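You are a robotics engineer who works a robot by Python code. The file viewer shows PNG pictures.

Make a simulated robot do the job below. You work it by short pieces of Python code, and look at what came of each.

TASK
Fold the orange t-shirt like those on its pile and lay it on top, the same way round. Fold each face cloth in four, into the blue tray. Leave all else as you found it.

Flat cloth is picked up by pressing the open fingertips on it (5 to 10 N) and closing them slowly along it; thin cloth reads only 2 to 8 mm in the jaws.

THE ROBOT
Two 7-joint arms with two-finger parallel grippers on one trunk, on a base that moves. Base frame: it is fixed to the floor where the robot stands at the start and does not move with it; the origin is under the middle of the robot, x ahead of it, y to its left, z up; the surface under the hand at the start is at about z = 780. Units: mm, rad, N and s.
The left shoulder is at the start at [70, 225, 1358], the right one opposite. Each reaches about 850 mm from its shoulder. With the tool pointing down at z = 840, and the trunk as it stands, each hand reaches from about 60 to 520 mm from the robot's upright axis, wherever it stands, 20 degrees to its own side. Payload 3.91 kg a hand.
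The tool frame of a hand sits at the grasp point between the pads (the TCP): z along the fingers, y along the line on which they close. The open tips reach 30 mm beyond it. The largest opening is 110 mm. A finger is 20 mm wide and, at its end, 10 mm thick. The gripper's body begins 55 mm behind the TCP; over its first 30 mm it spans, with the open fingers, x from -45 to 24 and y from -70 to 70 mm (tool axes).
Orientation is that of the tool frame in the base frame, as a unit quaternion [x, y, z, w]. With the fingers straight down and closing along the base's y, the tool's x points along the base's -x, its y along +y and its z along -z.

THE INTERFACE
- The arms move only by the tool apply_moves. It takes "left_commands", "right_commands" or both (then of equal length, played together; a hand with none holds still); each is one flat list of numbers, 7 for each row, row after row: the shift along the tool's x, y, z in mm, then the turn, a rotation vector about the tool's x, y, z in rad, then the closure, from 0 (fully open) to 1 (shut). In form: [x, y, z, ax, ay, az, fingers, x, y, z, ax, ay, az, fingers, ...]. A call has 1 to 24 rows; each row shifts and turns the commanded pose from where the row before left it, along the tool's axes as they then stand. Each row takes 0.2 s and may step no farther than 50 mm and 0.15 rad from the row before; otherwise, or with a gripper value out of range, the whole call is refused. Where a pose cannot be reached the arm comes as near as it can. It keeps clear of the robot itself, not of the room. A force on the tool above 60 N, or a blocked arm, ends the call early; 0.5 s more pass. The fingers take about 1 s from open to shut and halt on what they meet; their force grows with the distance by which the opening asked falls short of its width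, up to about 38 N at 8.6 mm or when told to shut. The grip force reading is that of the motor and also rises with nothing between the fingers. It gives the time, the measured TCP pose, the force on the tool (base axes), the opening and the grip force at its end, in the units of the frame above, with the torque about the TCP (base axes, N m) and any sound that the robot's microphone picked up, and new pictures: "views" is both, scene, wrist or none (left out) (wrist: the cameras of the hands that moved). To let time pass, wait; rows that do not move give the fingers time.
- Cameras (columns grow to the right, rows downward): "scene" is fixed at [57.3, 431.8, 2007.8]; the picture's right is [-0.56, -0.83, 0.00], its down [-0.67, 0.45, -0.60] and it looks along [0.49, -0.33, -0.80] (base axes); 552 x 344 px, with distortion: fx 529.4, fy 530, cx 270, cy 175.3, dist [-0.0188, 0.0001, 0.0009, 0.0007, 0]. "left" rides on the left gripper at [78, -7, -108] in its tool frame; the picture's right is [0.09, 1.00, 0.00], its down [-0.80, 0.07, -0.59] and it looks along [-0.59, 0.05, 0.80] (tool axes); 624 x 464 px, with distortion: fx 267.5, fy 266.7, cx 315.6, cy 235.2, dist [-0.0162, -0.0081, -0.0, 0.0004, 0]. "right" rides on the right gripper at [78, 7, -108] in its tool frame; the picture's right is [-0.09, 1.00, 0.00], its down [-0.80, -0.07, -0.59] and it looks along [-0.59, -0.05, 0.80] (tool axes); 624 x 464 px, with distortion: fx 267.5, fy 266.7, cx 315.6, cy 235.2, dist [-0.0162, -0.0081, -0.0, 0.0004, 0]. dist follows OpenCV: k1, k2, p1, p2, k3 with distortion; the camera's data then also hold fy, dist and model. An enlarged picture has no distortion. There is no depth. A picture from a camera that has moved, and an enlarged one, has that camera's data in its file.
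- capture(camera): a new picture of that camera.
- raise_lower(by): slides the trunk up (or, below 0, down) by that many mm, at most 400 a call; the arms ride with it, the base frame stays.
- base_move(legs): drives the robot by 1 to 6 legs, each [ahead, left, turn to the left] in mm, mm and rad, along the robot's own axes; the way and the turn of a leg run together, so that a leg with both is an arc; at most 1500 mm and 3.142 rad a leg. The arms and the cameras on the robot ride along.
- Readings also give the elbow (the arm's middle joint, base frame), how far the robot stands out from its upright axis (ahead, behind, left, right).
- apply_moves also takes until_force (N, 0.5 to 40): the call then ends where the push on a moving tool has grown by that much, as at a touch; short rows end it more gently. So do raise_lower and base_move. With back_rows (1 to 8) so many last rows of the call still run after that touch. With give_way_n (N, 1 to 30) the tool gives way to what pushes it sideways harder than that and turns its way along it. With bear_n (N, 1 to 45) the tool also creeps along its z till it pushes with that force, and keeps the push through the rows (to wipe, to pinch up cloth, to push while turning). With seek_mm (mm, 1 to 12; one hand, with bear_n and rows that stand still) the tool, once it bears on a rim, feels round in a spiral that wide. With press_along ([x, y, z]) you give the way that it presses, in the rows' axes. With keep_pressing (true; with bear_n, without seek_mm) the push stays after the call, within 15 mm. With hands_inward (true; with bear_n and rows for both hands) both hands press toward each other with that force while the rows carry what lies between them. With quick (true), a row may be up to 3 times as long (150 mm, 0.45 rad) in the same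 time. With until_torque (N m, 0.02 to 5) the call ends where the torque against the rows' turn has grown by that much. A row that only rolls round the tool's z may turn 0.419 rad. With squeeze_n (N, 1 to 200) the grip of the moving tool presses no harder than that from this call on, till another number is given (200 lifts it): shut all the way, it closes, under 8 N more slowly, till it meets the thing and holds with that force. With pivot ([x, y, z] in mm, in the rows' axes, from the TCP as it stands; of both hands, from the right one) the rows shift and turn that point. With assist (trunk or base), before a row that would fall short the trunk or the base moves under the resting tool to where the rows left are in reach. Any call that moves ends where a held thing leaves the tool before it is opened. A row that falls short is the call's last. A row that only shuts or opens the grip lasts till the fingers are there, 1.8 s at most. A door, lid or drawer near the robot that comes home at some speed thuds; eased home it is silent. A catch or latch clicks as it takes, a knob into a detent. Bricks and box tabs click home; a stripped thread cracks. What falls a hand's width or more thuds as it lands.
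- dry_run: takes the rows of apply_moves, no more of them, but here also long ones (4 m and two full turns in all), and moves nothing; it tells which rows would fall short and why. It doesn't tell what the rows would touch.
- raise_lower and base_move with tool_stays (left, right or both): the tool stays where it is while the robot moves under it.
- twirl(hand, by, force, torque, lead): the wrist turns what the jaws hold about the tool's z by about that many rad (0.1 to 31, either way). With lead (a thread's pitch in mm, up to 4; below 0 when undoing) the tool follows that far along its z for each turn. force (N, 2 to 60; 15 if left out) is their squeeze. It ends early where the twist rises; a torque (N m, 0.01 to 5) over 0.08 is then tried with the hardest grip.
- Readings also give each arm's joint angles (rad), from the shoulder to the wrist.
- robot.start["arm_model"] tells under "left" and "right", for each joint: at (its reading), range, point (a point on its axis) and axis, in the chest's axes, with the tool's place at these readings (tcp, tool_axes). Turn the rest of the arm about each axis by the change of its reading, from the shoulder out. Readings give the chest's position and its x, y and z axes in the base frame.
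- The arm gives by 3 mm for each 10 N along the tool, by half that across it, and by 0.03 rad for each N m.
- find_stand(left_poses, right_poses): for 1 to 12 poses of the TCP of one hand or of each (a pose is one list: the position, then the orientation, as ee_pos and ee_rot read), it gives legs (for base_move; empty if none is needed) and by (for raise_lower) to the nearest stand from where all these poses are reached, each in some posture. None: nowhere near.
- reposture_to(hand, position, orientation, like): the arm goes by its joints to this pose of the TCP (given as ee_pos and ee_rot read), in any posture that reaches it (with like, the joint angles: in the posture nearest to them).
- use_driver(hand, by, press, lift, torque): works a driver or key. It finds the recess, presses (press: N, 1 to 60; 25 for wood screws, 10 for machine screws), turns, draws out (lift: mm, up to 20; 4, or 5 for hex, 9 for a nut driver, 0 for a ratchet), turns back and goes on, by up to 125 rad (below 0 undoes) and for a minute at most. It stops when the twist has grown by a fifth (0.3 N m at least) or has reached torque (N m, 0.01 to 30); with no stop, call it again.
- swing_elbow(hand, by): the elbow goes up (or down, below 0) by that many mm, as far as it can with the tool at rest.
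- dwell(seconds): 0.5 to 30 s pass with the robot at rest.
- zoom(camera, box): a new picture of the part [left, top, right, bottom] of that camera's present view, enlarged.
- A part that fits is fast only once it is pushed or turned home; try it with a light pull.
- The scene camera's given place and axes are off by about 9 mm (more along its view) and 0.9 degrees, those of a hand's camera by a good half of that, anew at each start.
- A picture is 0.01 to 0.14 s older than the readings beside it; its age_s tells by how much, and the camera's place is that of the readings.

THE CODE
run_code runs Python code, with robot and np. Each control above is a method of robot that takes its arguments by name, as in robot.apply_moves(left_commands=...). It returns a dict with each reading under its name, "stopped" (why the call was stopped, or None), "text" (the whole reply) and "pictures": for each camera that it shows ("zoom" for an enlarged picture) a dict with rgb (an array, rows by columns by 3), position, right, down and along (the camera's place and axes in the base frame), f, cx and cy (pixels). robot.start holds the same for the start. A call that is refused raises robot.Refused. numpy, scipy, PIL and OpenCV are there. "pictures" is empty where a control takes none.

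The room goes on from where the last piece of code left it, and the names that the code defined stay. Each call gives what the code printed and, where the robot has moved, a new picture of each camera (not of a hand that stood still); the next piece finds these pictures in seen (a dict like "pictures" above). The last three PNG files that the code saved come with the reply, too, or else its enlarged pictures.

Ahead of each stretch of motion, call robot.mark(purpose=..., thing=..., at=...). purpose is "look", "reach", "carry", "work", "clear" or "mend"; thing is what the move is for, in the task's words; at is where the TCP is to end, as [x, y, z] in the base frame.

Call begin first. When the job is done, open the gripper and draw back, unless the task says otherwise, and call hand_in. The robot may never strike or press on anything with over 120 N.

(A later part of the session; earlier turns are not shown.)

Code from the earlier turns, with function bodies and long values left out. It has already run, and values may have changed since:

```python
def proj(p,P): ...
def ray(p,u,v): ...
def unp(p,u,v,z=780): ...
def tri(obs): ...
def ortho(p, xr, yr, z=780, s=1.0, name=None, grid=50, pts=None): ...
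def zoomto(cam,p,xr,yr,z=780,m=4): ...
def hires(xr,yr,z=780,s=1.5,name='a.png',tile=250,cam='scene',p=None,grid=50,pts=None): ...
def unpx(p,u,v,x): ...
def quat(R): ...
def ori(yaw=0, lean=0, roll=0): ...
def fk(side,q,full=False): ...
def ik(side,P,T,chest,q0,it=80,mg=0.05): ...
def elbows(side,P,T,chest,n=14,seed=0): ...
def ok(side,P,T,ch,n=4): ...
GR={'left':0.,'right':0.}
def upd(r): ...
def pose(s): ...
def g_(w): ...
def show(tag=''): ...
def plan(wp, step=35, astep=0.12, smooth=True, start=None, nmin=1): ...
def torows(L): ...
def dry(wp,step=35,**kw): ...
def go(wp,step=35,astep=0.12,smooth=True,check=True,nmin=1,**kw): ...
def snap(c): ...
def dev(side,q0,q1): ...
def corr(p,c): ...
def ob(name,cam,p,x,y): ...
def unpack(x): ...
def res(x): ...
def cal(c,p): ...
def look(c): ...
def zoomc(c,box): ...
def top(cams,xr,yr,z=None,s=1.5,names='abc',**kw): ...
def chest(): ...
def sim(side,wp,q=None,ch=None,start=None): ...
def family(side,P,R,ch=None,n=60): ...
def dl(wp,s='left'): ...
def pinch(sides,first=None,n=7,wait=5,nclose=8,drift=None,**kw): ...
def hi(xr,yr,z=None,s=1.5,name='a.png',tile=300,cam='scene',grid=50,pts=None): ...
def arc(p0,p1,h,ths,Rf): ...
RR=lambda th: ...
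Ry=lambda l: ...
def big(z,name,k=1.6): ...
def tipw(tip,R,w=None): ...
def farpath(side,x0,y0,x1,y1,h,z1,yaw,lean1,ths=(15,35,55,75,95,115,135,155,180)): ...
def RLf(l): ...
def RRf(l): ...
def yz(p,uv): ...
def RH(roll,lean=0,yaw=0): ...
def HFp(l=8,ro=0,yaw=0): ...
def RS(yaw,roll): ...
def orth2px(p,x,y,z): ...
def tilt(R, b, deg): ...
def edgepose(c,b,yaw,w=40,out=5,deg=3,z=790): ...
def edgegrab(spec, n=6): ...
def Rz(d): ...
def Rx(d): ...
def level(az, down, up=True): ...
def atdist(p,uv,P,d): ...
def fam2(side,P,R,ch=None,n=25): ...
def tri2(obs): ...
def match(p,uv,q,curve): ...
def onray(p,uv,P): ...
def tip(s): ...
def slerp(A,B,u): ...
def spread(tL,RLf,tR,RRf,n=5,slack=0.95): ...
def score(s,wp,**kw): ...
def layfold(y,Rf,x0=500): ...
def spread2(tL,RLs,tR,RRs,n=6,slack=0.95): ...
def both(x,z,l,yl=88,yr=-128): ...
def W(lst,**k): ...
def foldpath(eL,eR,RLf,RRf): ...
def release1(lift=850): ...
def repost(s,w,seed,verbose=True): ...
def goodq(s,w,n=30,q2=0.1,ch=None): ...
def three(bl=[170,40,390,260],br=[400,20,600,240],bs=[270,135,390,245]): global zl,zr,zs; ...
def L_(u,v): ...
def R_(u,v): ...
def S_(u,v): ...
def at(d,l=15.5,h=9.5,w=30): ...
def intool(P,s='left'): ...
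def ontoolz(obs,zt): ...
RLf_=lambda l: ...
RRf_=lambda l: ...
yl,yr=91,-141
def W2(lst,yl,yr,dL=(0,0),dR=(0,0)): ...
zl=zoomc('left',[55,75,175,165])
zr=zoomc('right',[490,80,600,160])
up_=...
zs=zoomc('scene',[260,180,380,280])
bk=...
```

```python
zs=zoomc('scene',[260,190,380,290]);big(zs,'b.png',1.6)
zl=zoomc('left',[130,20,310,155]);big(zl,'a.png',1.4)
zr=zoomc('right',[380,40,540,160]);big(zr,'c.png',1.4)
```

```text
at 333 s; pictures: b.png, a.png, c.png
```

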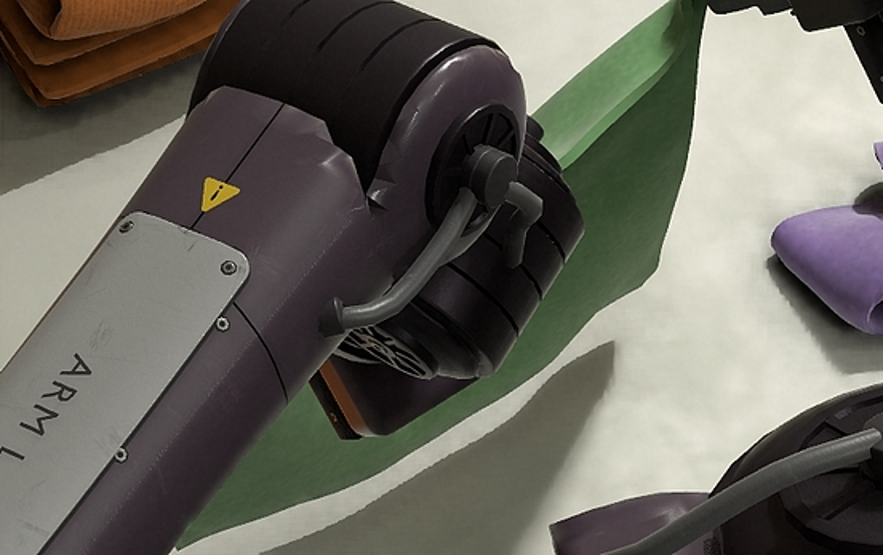

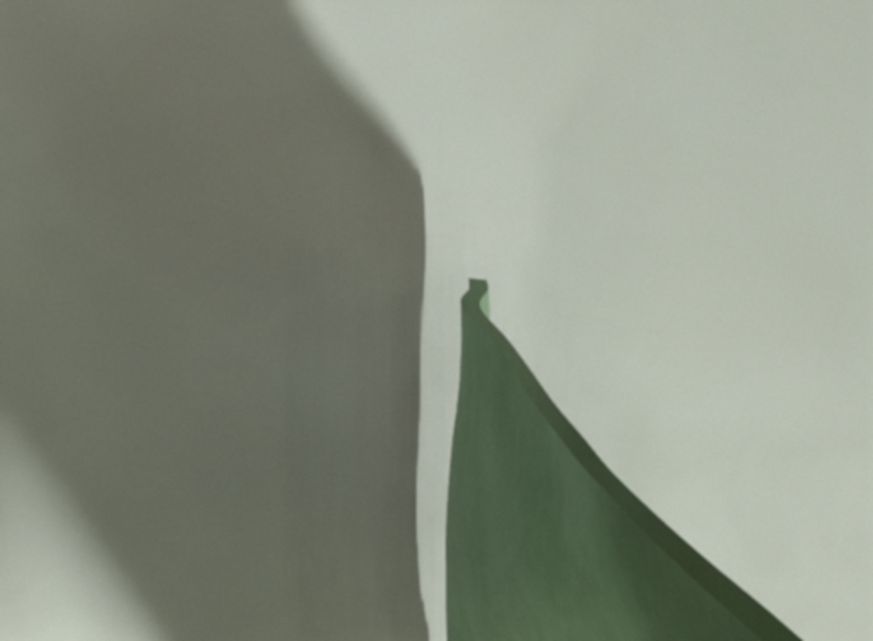

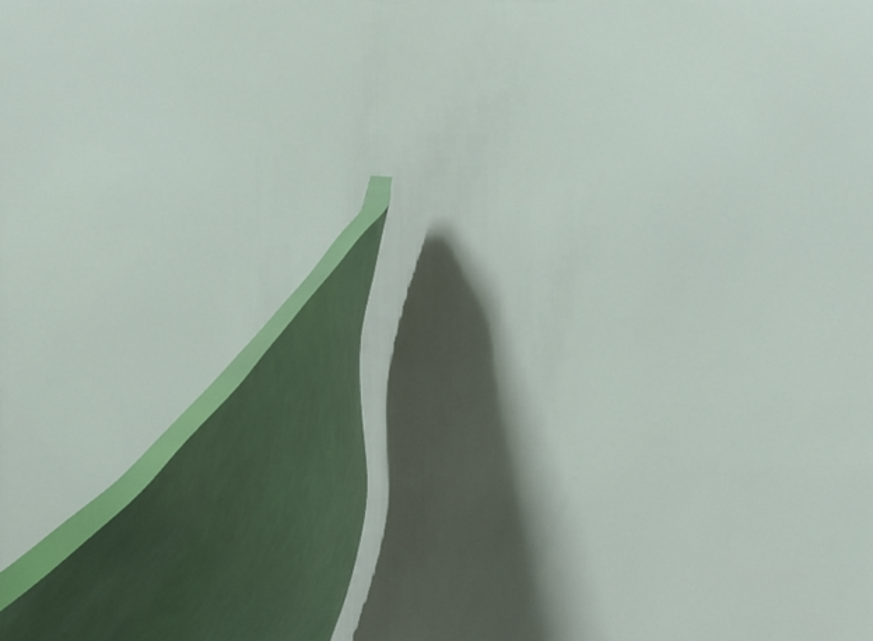

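```python
print(tri2([S_(657,270),R_(381,177)]),tip('right'))
print(tri2([S_(172,549),(zl,478/1.4,280/1.4)]),tip('left'))
sR=unp(*R_(437,225),782);sL=unp(zl,420/1.4,172/1.4,782)
for S0,ob in ((sR,R_(381,177)),(sL,(zl,478/1.4,280/1.4))):
    d=np.array([.3,-.6,1]);best=min((np.linalg.norm(unp(*ob,z)-(S0+d*(z-782))),z) for z in np.arange(785,880));print(best,unp(*ob,best[1]))
```

```text
(array([ 493.4, -151.9,  821.6]), [4.7, 13.6]) [ 496.1 -141.2 1057.7]
(array([522.9, 101.6, 767.9]), [4.7, 8.9]) [ 491.4   90.8 1047.3]
(np.float64(0.7983501241188146), np.int64(809)) [ 499.7 -148.   809. ]
(np.float64(4.267620080961426), np.int64(809)) [514.5 111.8 809. ]
at 333 s; pictures: none, as the robot has not moved
```

```python
SW=[(536,1042,32),(576,1018,27),(608,988,22),(636,950,16),(658,912,10),(675,877,5)]
def sweep(SW,yl,yr,dL=(-3,-11),dR=(0,0),dl=-5):
    n=len(SW)
    return {'left':[tipw([x+dL[0],yl,z+dL[1]*(1-.4*i/(n-1))],RLf_(l+dl*(1-i/(n-1)))) for i,(x,z,l) in enumerate(SW)],'right':[tipw([x+dR[0],yr,z+dR[1]],RRf_(l)) for x,z,l in SW]}
lay=sweep(SW,yl,yr)
robot.mark(purpose='work',thing='green face cloth',at=[float(x) for x in lay['left'][-1][0]])
r=go(lay,step=46,astep=.14);show()
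top(['left','right'],(460,720),(-200,160),s=2.4,names='ac',grid=50,z=785)
hi((460,720),(-200,160),s=2.4,name='b.png',z=785)
```

```text
t 335.8 stop None base [102.1, -97.0, -0.001] chest [ 106.7  -91.3 1377.7]
   left [672.4  92.  900.3] z-axis [0.1, -0.05, -0.99] w 2.3 gf 38.5 F [-0.8, -3.0, -2.4] elb [413.0, 256.0, 1249.0] q [1.07, 0.49, -1.41, 1.04, -1.15, -0.33, 0.42]
   right [ 674.4 -146.2  905.9] z-axis [0.09, 0.13, -0.99] w 2.6 gf 5.3 F [0.0, 0.6, 0.8] elb [329.0, -290.0, 1124.0] q [0.49, -0.08, -0.18, 1.05, -0.75, -1.38, -0.64]
at 336 s; pictures: scene, right, left, a.png, c.png, b.png
```

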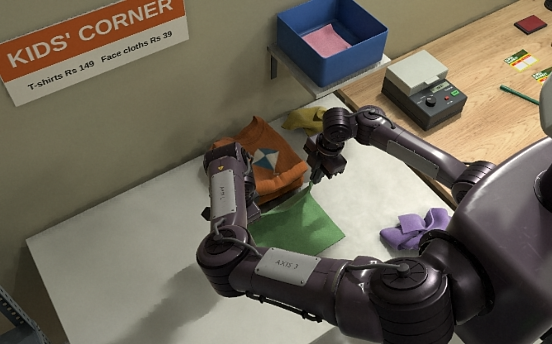

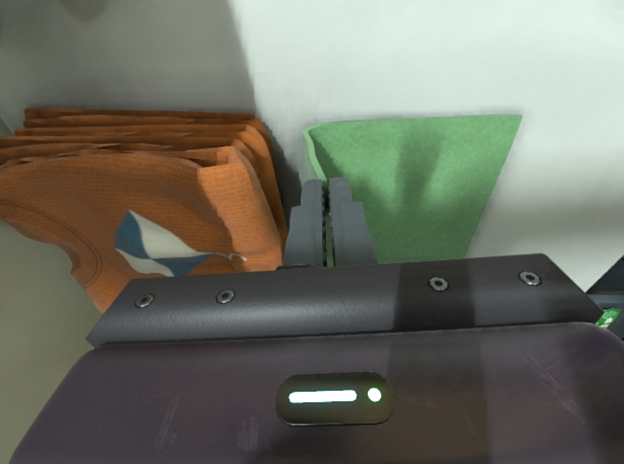

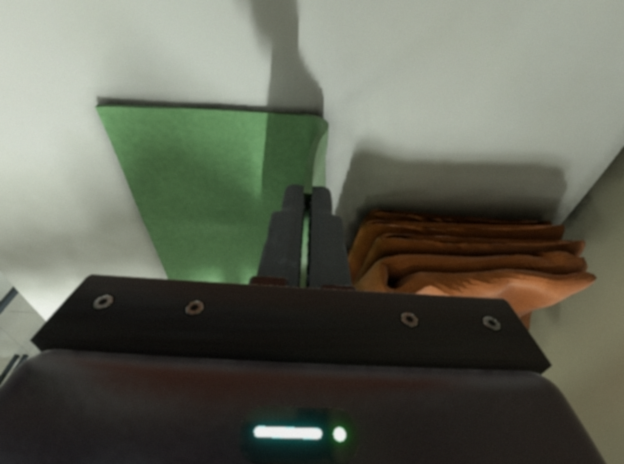

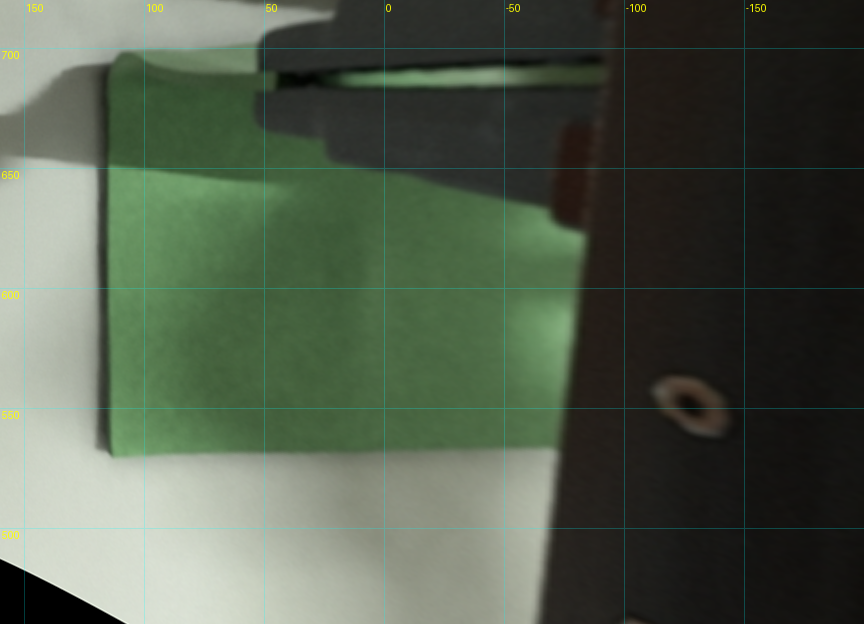

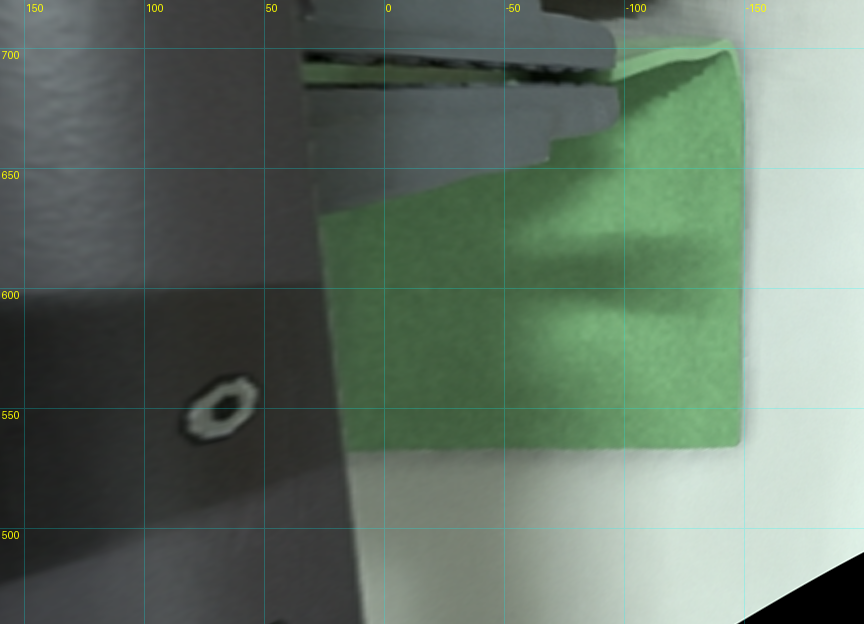

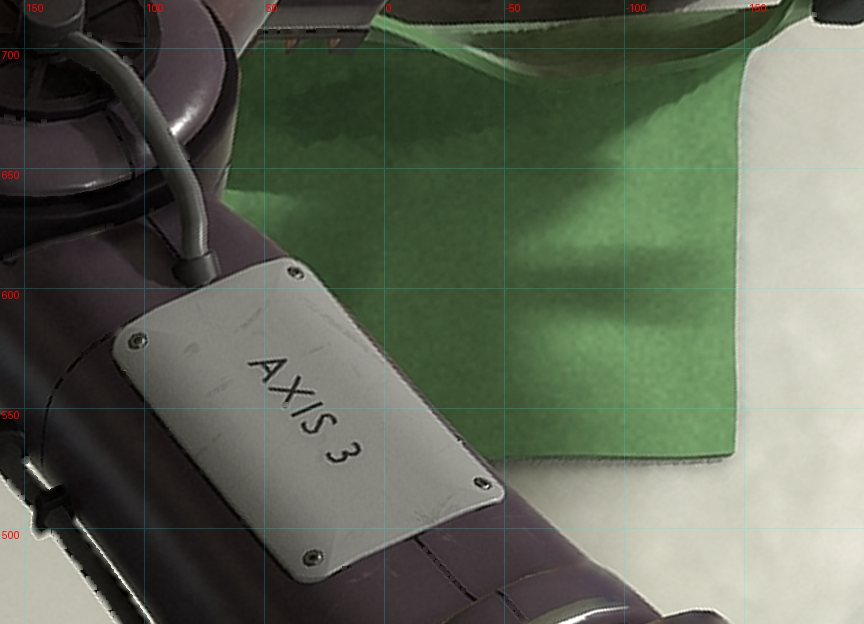

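```python
def release1(lift=850):
    wp={}
    for s in('left','right'):
        t=tip(s);R=pose(s)[1];R2=slerp(R,ori(90 if R[1,0]<0 else -90),.4)
        wp[s]=[tipw(t+[2,0,1],R,7),tipw(t+[2,0,5],R,26),tipw(t+[-22,0,5],R2,30),tipw(t+[-48,0,6],R2,32),tipw([t[0]-55,t[1],lift],R2,36)]
    return wp
fp=foldpath((566,100),(573,-134),RLf_,RRf_)
for s in fp: print(score(s,fp[s]))
robot.mark(purpose='work',thing='green face cloth',at=[float(x) for x in fp['left'][-1][0]])
r=go(fp,step=20);show()
top(['left','right'],(480,720),(-200,160),s=2.4,names='ac',grid=50,z=788)
hi((480,720),(-200,160),s=2.4,name='b.png',z=788)
```

```text
err 0 marg 0.32(j5) q2min 0.48 elbY 252..346 end [0.74, 0.85, -1.65, 1.63, -0.25, -0.69, 0.22]
err 0 marg 0.32(j2) q2min -0.08 elbY -416..-290 end [0.18, 0.38, -0.93, 1.5, -0.08, -0.9, -0.52]
 t 338.8 stop None base [102.0, -97.0, -0.001] chest [ 104.7  -91.3 1377.2]
   left [550.  102.9 825.6] z-axis [0.47, -0.05, -0.88] w 2.3 gf 37.7 F [-1.7, -0.9, -2.5] elb [313.0, 348.0, 1223.0] q [0.75, 0.86, -1.66, 1.65, -0.25, -0.7, 0.23]
   right [ 556.9 -136.   825.2] z-axis [0.46, 0.14, -0.88] w 2.6 gf 5.8 F [-0.6, -0.6, 2.3] elb [231.0, -415.0, 1099.0] q [0.17, 0.38, -0.92, 1.51, -0.08, -0.9, -0.53]
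at 339 s; pictures: scene, right, left, a.png, c.png, b.png
```

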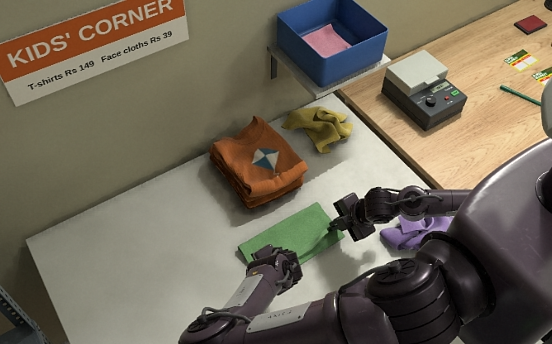

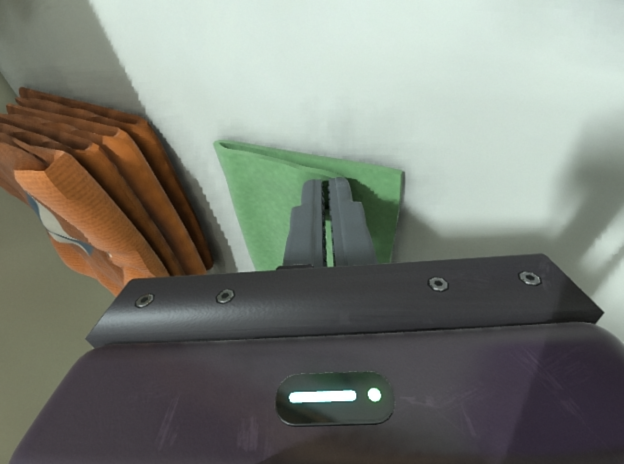

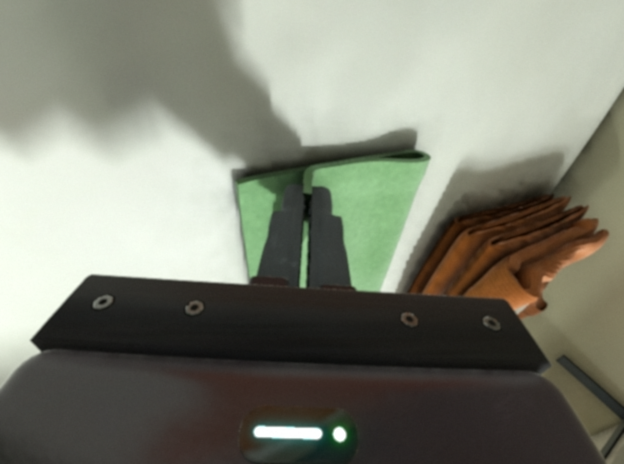

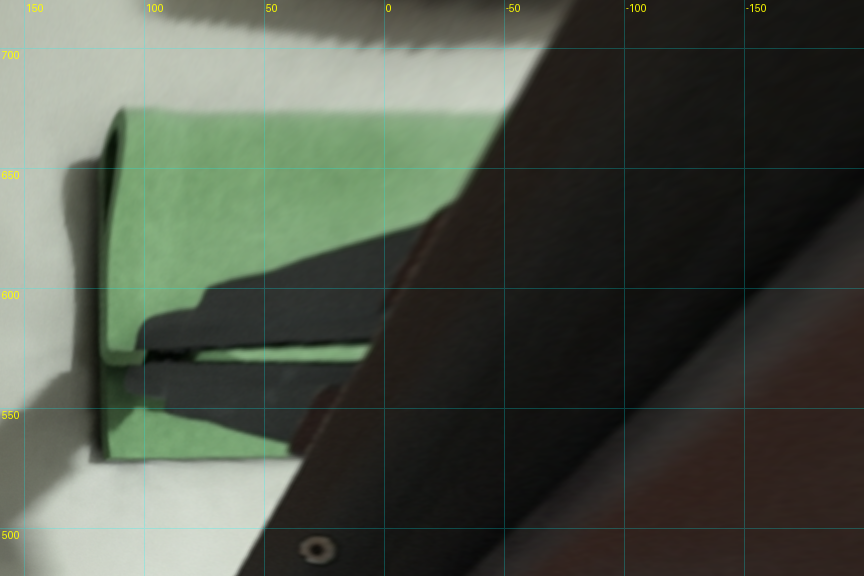

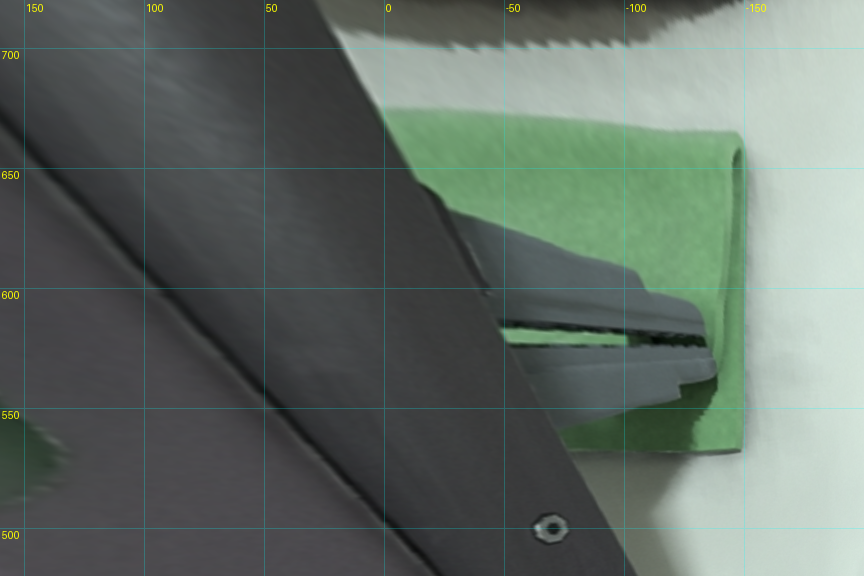

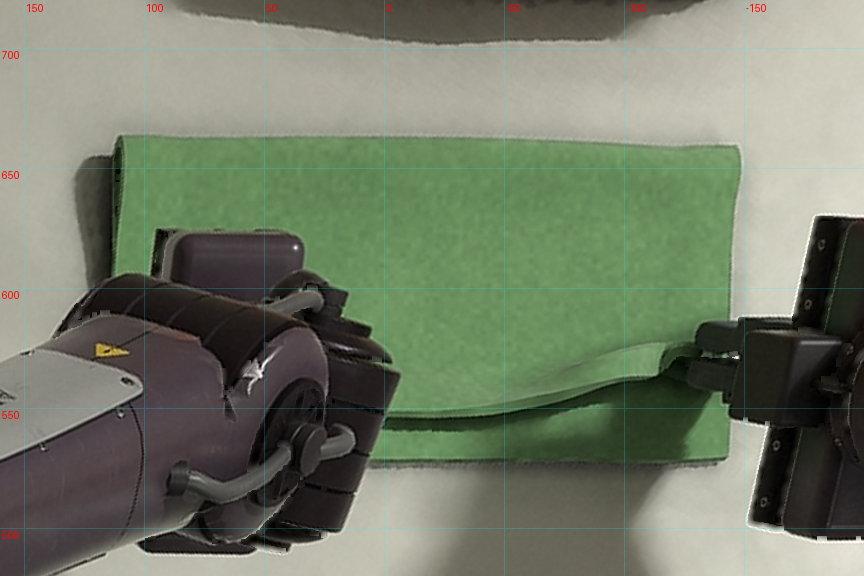

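```python
wp=release1()
robot.mark(purpose='clear',thing='green face cloth',at=[float(x) for x in wp['left'][-1][0]])
r=go(wp,step=12,astep=.06);show()
top(['left','right'],(480,720),(-200,160),s=2.4,names='ac',grid=50,z=788)
hi((480,720),(-200,160),s=2.4,name='b.png',z=788)
```

```text
t 341.6 stop None base [102.0, -97.0, -0.001] chest [ 104.6  -91.2 1377.3]
   left [500.4 102.3 878.8] z-axis [0.29, -0.03, -0.96] w 36.4 gf 0.0 F [-1.1, -0.3, -1.8] elb [305.0, 365.0, 1242.0] q [0.77, 0.95, -1.49, 1.86, -0.78, -0.74, 0.54]
   right [ 507.4 -135.2  878.8] z-axis [0.28, 0.09, -0.95] w 36.7 gf 0.2 F [0.7, -0.5, 0.0] elb [191.0, -395.0, 1088.0] q [0.02, 0.3, -0.66, 1.75, -0.42, -1.26, -0.45]
at 342 s; pictures: scene, right, left, a.png, c.png, b.png
```

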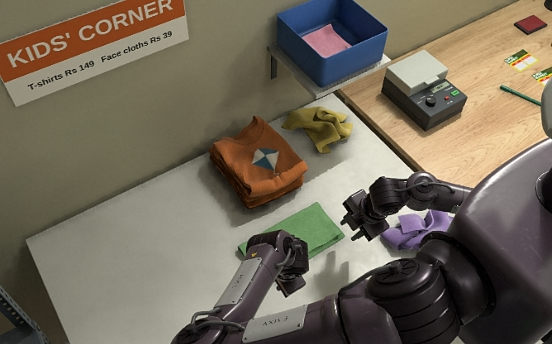

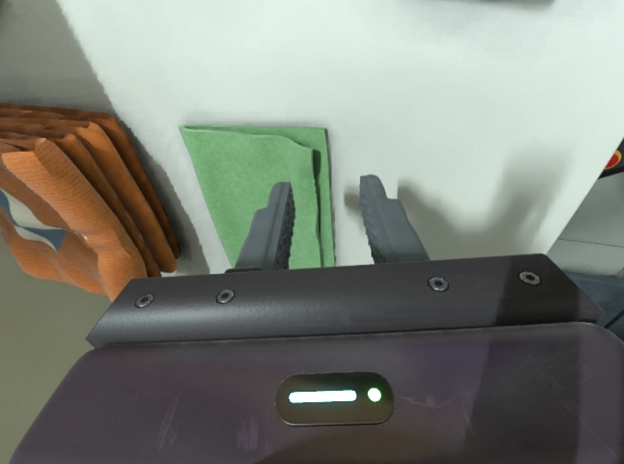

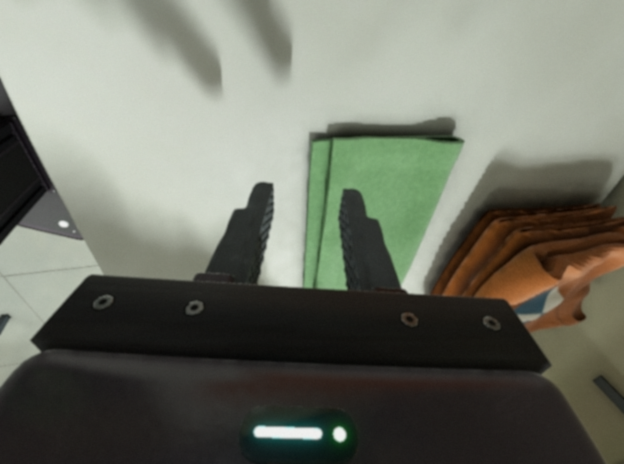

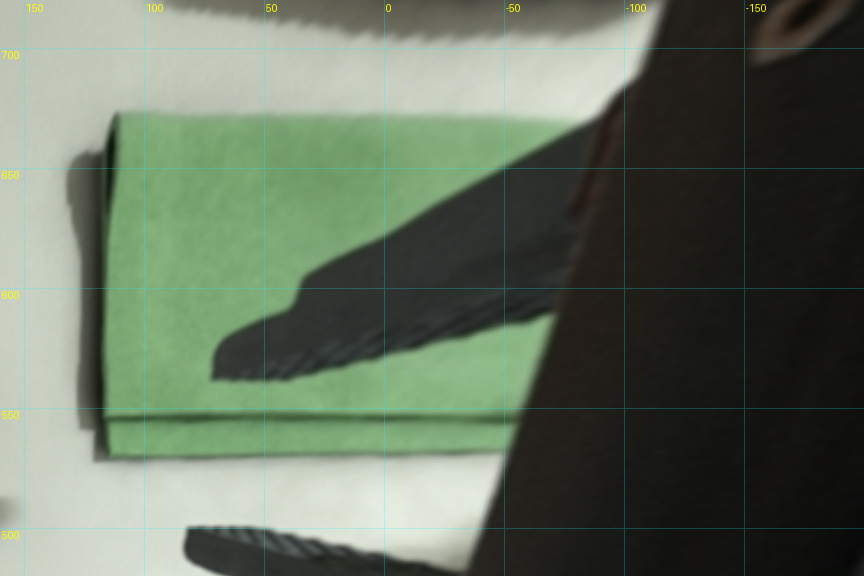

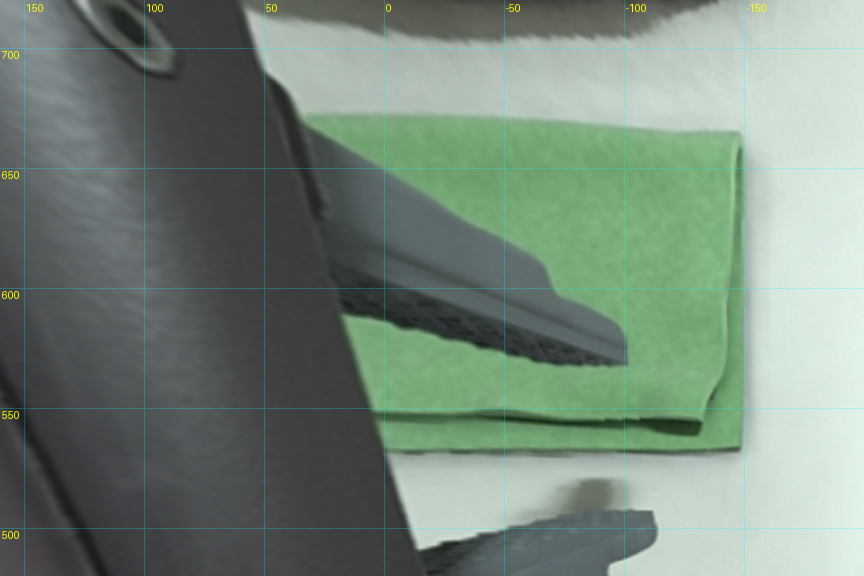

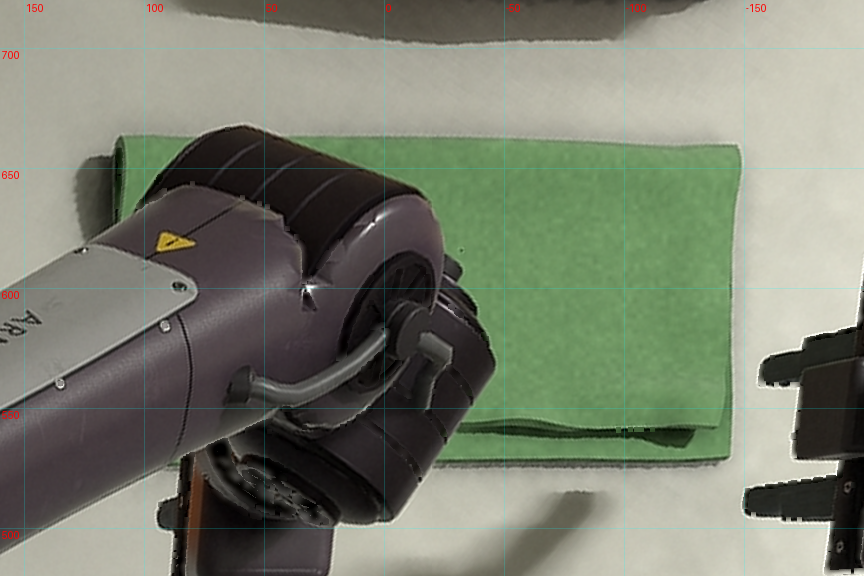

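```python
xm=596
E,bb=edgepose((xm,115),(0,-1),0,36,5,4,793)
pre={'left':[tipw([555,104,852],ori(-45,8),36),(E[0]+[0,0,28],E[1],36)],'right':[tipw([530,-200,885],ori(50,14),40),tipw([560,-275,905],ori(8,14),44)]}
def fold2(xm,y0,y1,yaw=0):
    return [tipw([xm,y0+(y1-y0)*u,z],ori(yaw,l,r)) for u,z,l,r in ((.08,815,1,-3),(.27,855,3,-3),(.52,872,5,-2),(.78,850,6,0),(.95,818,6,0),(1,806,6,0))]
F2=fold2(xm,82,-117)
strk=[tipw([xm,-119,807],ori(0,6),12),tipw([xm,-121,811],ori(0,6),30),tipw([xm,-150,812],ori(0,8),30),tipw([xm,-178,813],ori(0,10),30),tipw([xm-10,-178,850],ori(0,14),30)]
print(score('left',pre['left']+[E]+F2));print(score('left',pre['left']+[E]+F2+strk));print(score('right',pre['right']))
print(dry({'left':pre['left']+[E]+F2})[:300]);print(dry({'left':pre['left']+[E]+F2+strk})[:300])
```

```text
err 0 marg 0.14(j5) q2min 0.01 elbY 114..363 end [0.83, 0.01, -1.27, 0.83, -1.05, -0.74, 2.05]
err 0 marg 0.14(j5) q2min -0.15 elbY 68..363 end [0.83, -0.05, -1.3, 0.99, -1.05, -0.92, 2.2]
err 0 marg 0.26(j2) q2min -0.14 elbY -393..-274 end [-0.13, 0.01, -0.07, 1.87, -0.14, -1.5, 0.07]
every row is in reach
left hand would fall short: row 23, 24 (row 23: the arm would meet the other arm; short by 33.0 mm and 0.052 rad; another posture of the arm reaches the last pose; with assist the robot looks for a place from which the rows are in reach)
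at 342 s; pictures: scene
```

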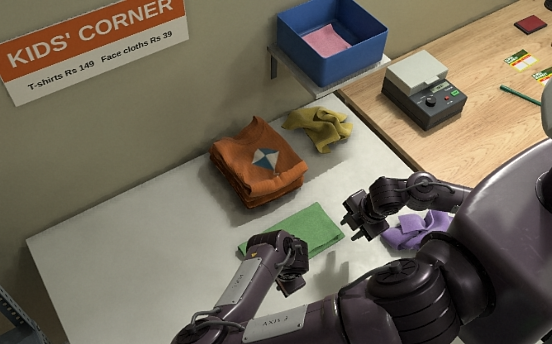

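```python
pre={'left':[tipw([555,104,852],ori(-45,8),36),(E[0]+[0,0,24],E[1],36)],'right':[tipw([535,-230,885],ori(50,14),40),tipw([570,-345,905],ori(8,14),44)]}
print(score('right',pre['right']))
robot.mark(purpose='reach',thing='green face cloth',at=[float(x) for x in E[0]])
r=go(pre,step=35);show()
top(['left'],(500,700),(20,180),s=4,names='a',grid=25,z=790)
print(dry({'left':[E]+F2+strk})[:300])
```

```text
err 0 marg 0.21(j2) q2min -0.19 elbY -393..-263 end [-0.09, -0.08, 0.2, 1.84, -0.26, -1.51, -0.09]
 t 345.8 stop None base [102.0, -97.0, -0.001] chest [ 105.6  -92.  1377.2]
   left [597.  101.9 846.8] z-axis [-0.0, -0.07, -1.0] w 36.4 gf 0.1 F [-0.7, -1.7, -0.9] elb [362.0, 274.0, 1193.0] q [0.77, 0.55, -1.12, 1.14, -1.2, -0.51, 1.88]
   right [ 562.6 -346.3  933.7] z-axis [0.24, 0.04, -0.97] w 42.6 gf 0.1 F [-1.5, 0.8, 1.0] elb [173.0, -299.0, 1077.0] q [-0.05, -0.08, 0.28, 1.82, -0.69, -1.51, 0.25]
every row is in reach
at 346 s; pictures: scene, right, left, a.png
```

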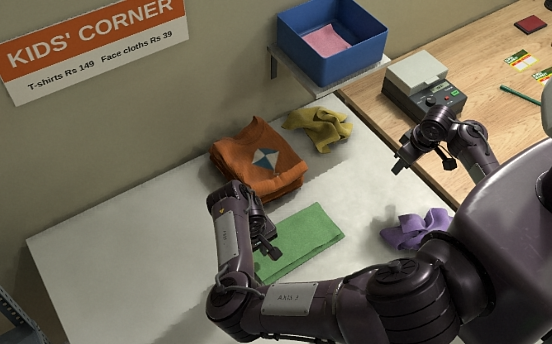

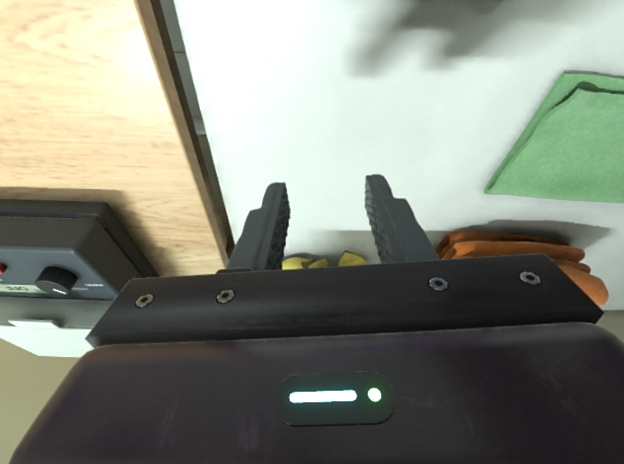

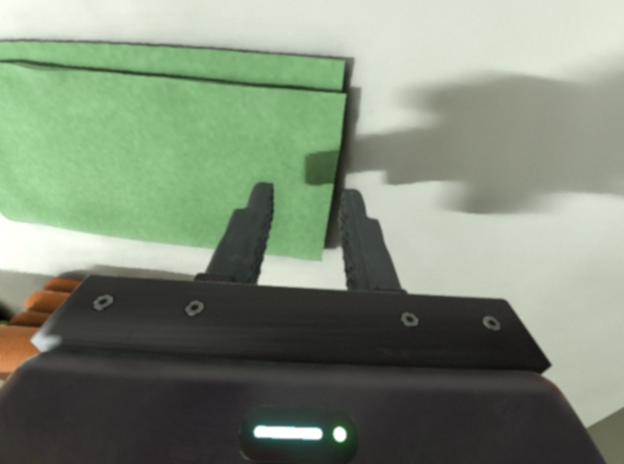

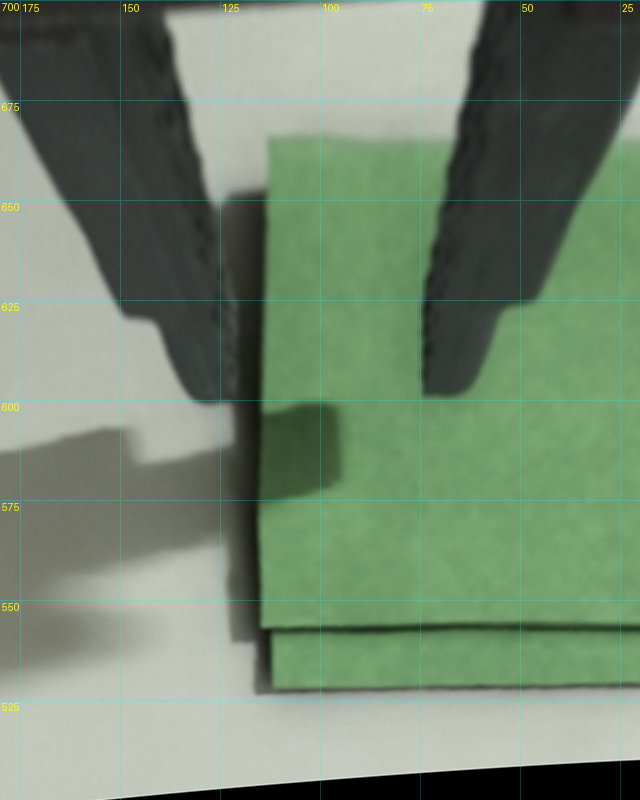

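```python
def press(s,E,n=8,first=-5,wait=4):
    go({s:[E]},step=15)
    g0=GR[s];R=pose(s)[1];d=R.T@np.array([0,0,float(first)])
    return upd(robot.apply_moves(**{s+'_commands':[float(x) for x in list(d)+[0,0,0,g0]+[0,0,0,0,0,0,g0]*wait]},bear_n=n,keep_pressing=True))
E,bb=edgepose((xm,114.5),(0,-1),0,36,5,4,793)
r=press('left',E,n=7);show()
zl=zoomc('left',[240,120,400,240]);big(zl,'a.png',1.4)
```

```text
t 348.3 stop None base [102.0, -96.9, -0.001] chest [ 104.1  -92.  1377.3]
   left [596.2 102.1 813.3] z-axis [0.0, -0.08, -1.0] w 36.4 gf 0.1 F [-0.2, -0.1, 7.3] elb [361.0, 261.0, 1184.0] q [0.74, 0.5, -1.14, 1.02, -1.09, -0.48, 1.79]
   right [ 562.1 -346.2  933.9] z-axis [0.24, 0.04, -0.97] w 42.6 gf 0.0 F [-1.5, 0.8, 1.1] elb [174.0, -299.0, 1077.0] q [-0.05, -0.08, 0.28, 1.82, -0.69, -1.5, 0.25]
at 348 s; pictures: scene, left, a.png
```

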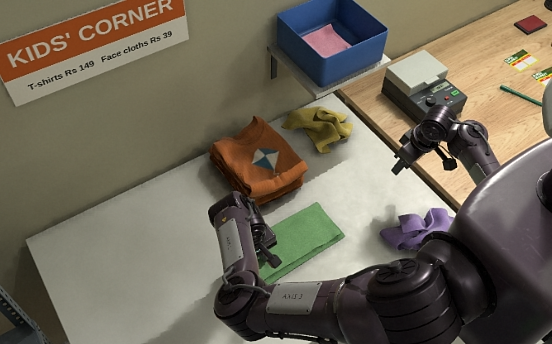

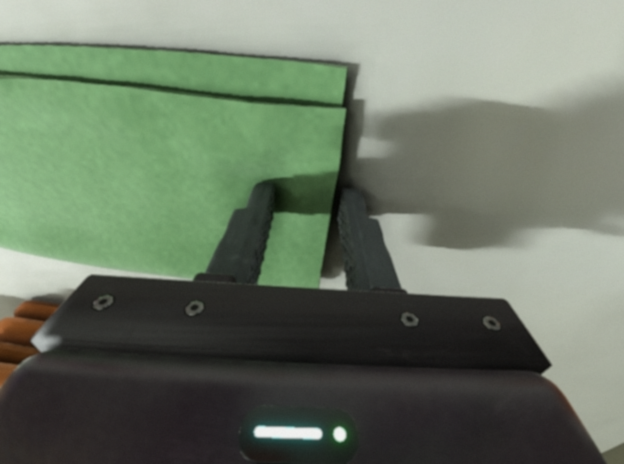

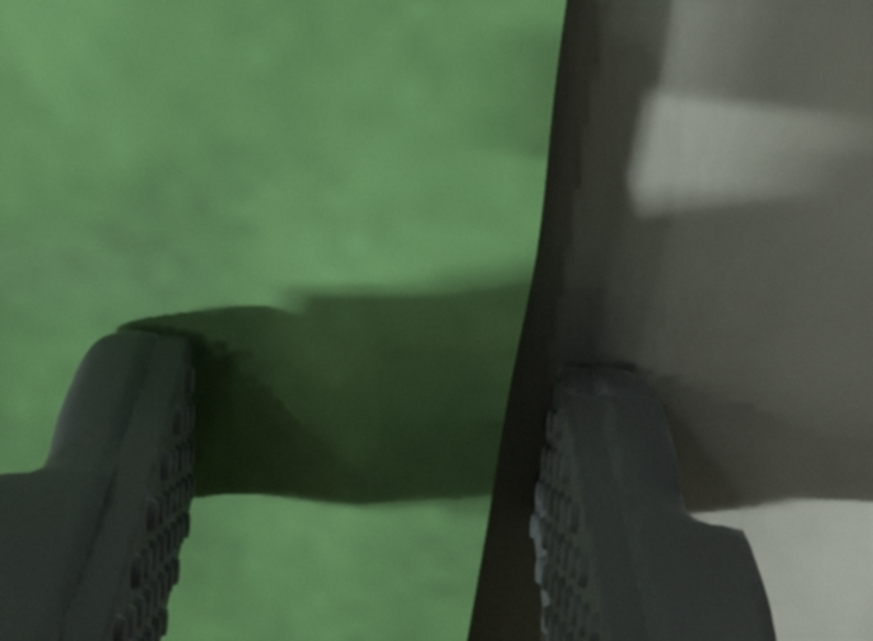

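```python
r=pinch(['left'],drift={'left':bb*17},wait=0,nclose=5,n=6);show()
zl=zoomc('left',[220,100,400,240]);big(zl,'a.png',1.4)
```

```text
t 350.1 stop None base [102.0, -96.9, -0.001] chest [ 104.4  -92.  1377.2]
   left [597.1  85.6 814.8] z-axis [0.0, -0.07, -1.0] w 7.3 gf 29.8 F [0.6, 0.5, 6.6] elb [365.0, 252.0, 1181.0] q [0.75, 0.47, -1.14, 1.02, -1.1, -0.51, 1.81]
   right [ 562.2 -346.3  934. ] z-axis [0.24, 0.04, -0.97] w 42.6 gf 0.0 F [-1.6, 1.0, 0.5] elb [174.0, -299.0, 1077.0] q [-0.05, -0.08, 0.28, 1.82, -0.69, -1.51, 0.25]
at 350 s; pictures: scene, left, a.png
```

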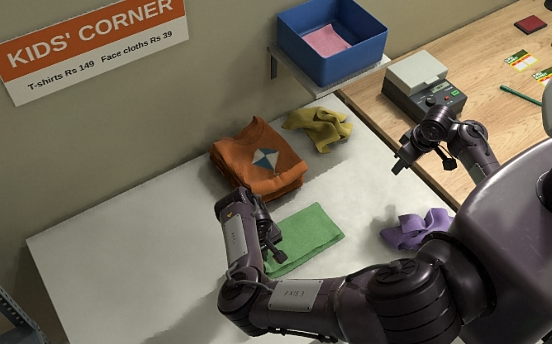

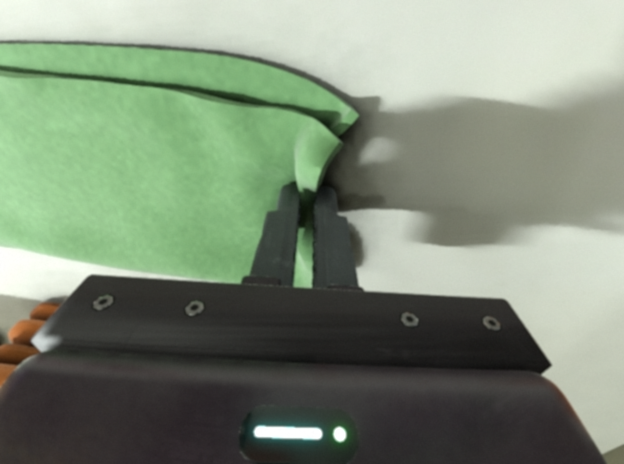

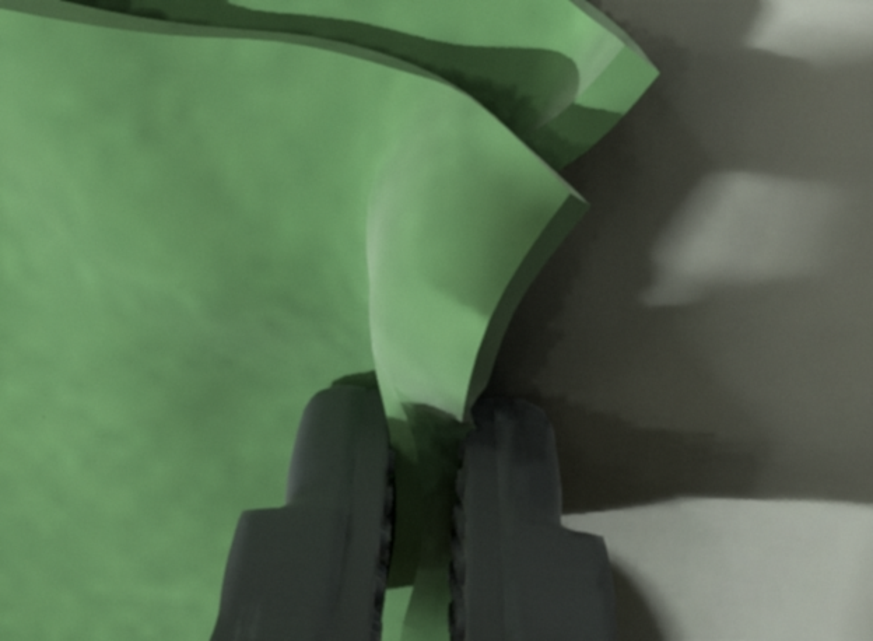

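```python
F2=fold2(xm,83,-117)
robot.mark(purpose='work',thing='green face cloth',at=[float(x) for x in F2[-1][0]])
r=go({'left':F2[:3]},step=20);show()
zl=zoomc('left',[190,50,430,240]);big(zl,'a.png',1.4)
zs=zoomc('scene',[260,190,360,270]);big(zs,'b.png',1.6)
zr=zoomc('right',[464,40,624,220]);big(zr,'c.png',1.4)
```

```text
t 352.3 stop None base [102.0, -97.0, -0.001] chest [ 105.5  -92.4 1377.2]
   left [592.7 -21.4 898.8] z-axis [0.08, -0.04, -1.0] w 6.5 gf 26.6 F [-0.5, -1.0, -1.4] elb [385.0, 216.0, 1184.0] q [0.81, 0.34, -1.1, 1.26, -1.33, -0.74, 2.19]
   right [ 562.6 -346.6  934. ] z-axis [0.24, 0.04, -0.97] w 42.6 gf 0.1 F [-1.3, 1.1, 1.0] elb [173.0, -299.0, 1077.0] q [-0.05, -0.08, 0.28, 1.82, -0.69, -1.51, 0.25]
at 352 s; pictures: scene, left, a.png, b.png, c.png
```

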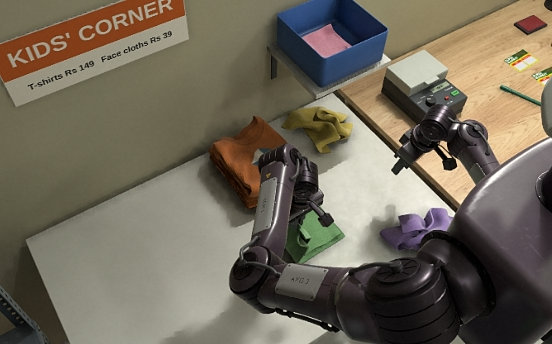

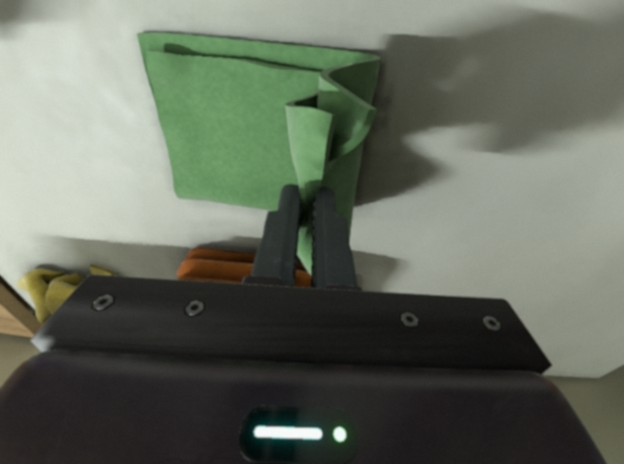

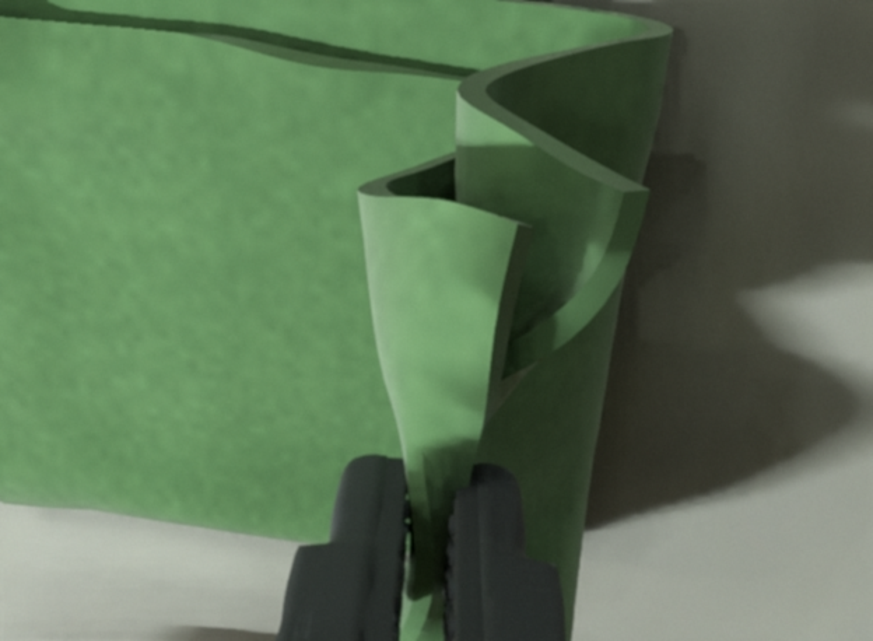

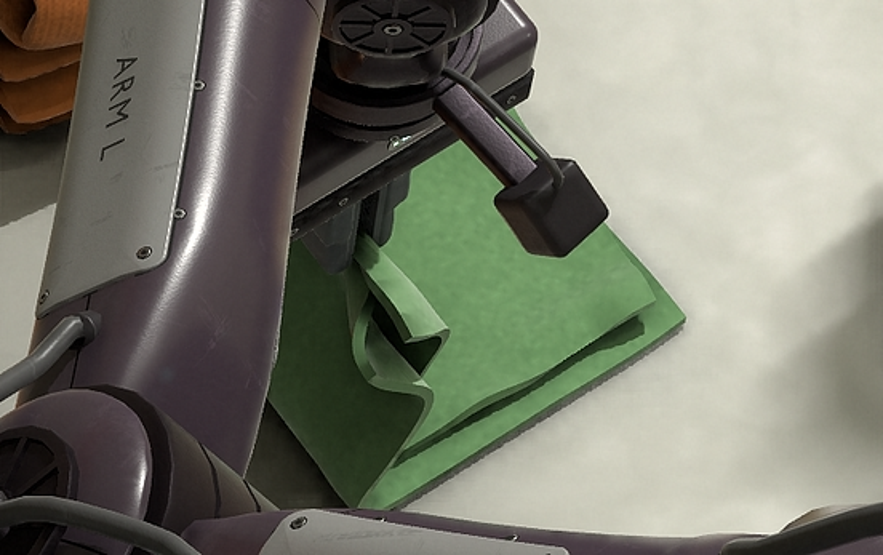

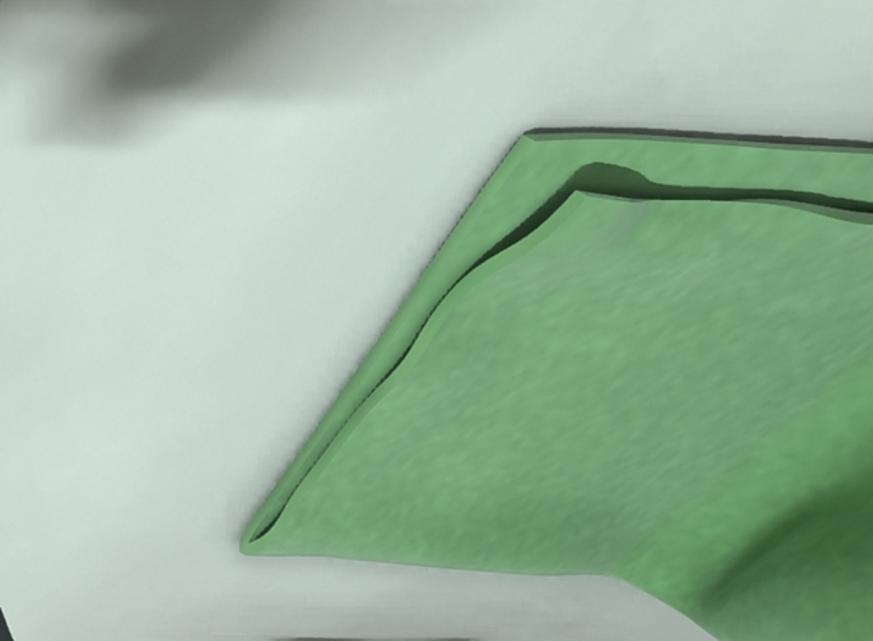

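```python
F2=fold2(xm,83,-115)
r=go({'left':F2[3:]},step=18);show()
zl=zoomc('left',[190,50,430,240]);big(zl,'a.png',1.4)
hi((500,700),(-200,40),s=3,name='b.png',z=792,grid=25)
top(['left'],(500,700),(-200,40),s=3,names='c',grid=25,z=792)
```

```text
t 354.9 stop None base [102.0, -97.0, -0.001] chest [ 105.4  -93.4 1377.2]
   left [ 593.  -114.6  835.6] z-axis [0.11, 0.0, -0.99] w 6.5 gf 26.6 F [0.8, -0.8, -0.8] elb [393.0, 121.0, 1175.0] q [0.81, 0.03, -1.24, 0.87, -1.05, -0.79, 2.04]
   right [ 562.7 -347.2  933.8] z-axis [0.24, 0.04, -0.97] w 42.6 gf 0.0 F [-1.2, 0.6, 1.2] elb [174.0, -298.9, 1077.0] q [-0.05, -0.08, 0.28, 1.82, -0.69, -1.51, 0.25]
at 355 s; pictures: scene, left, a.png, b.png, c.png
```

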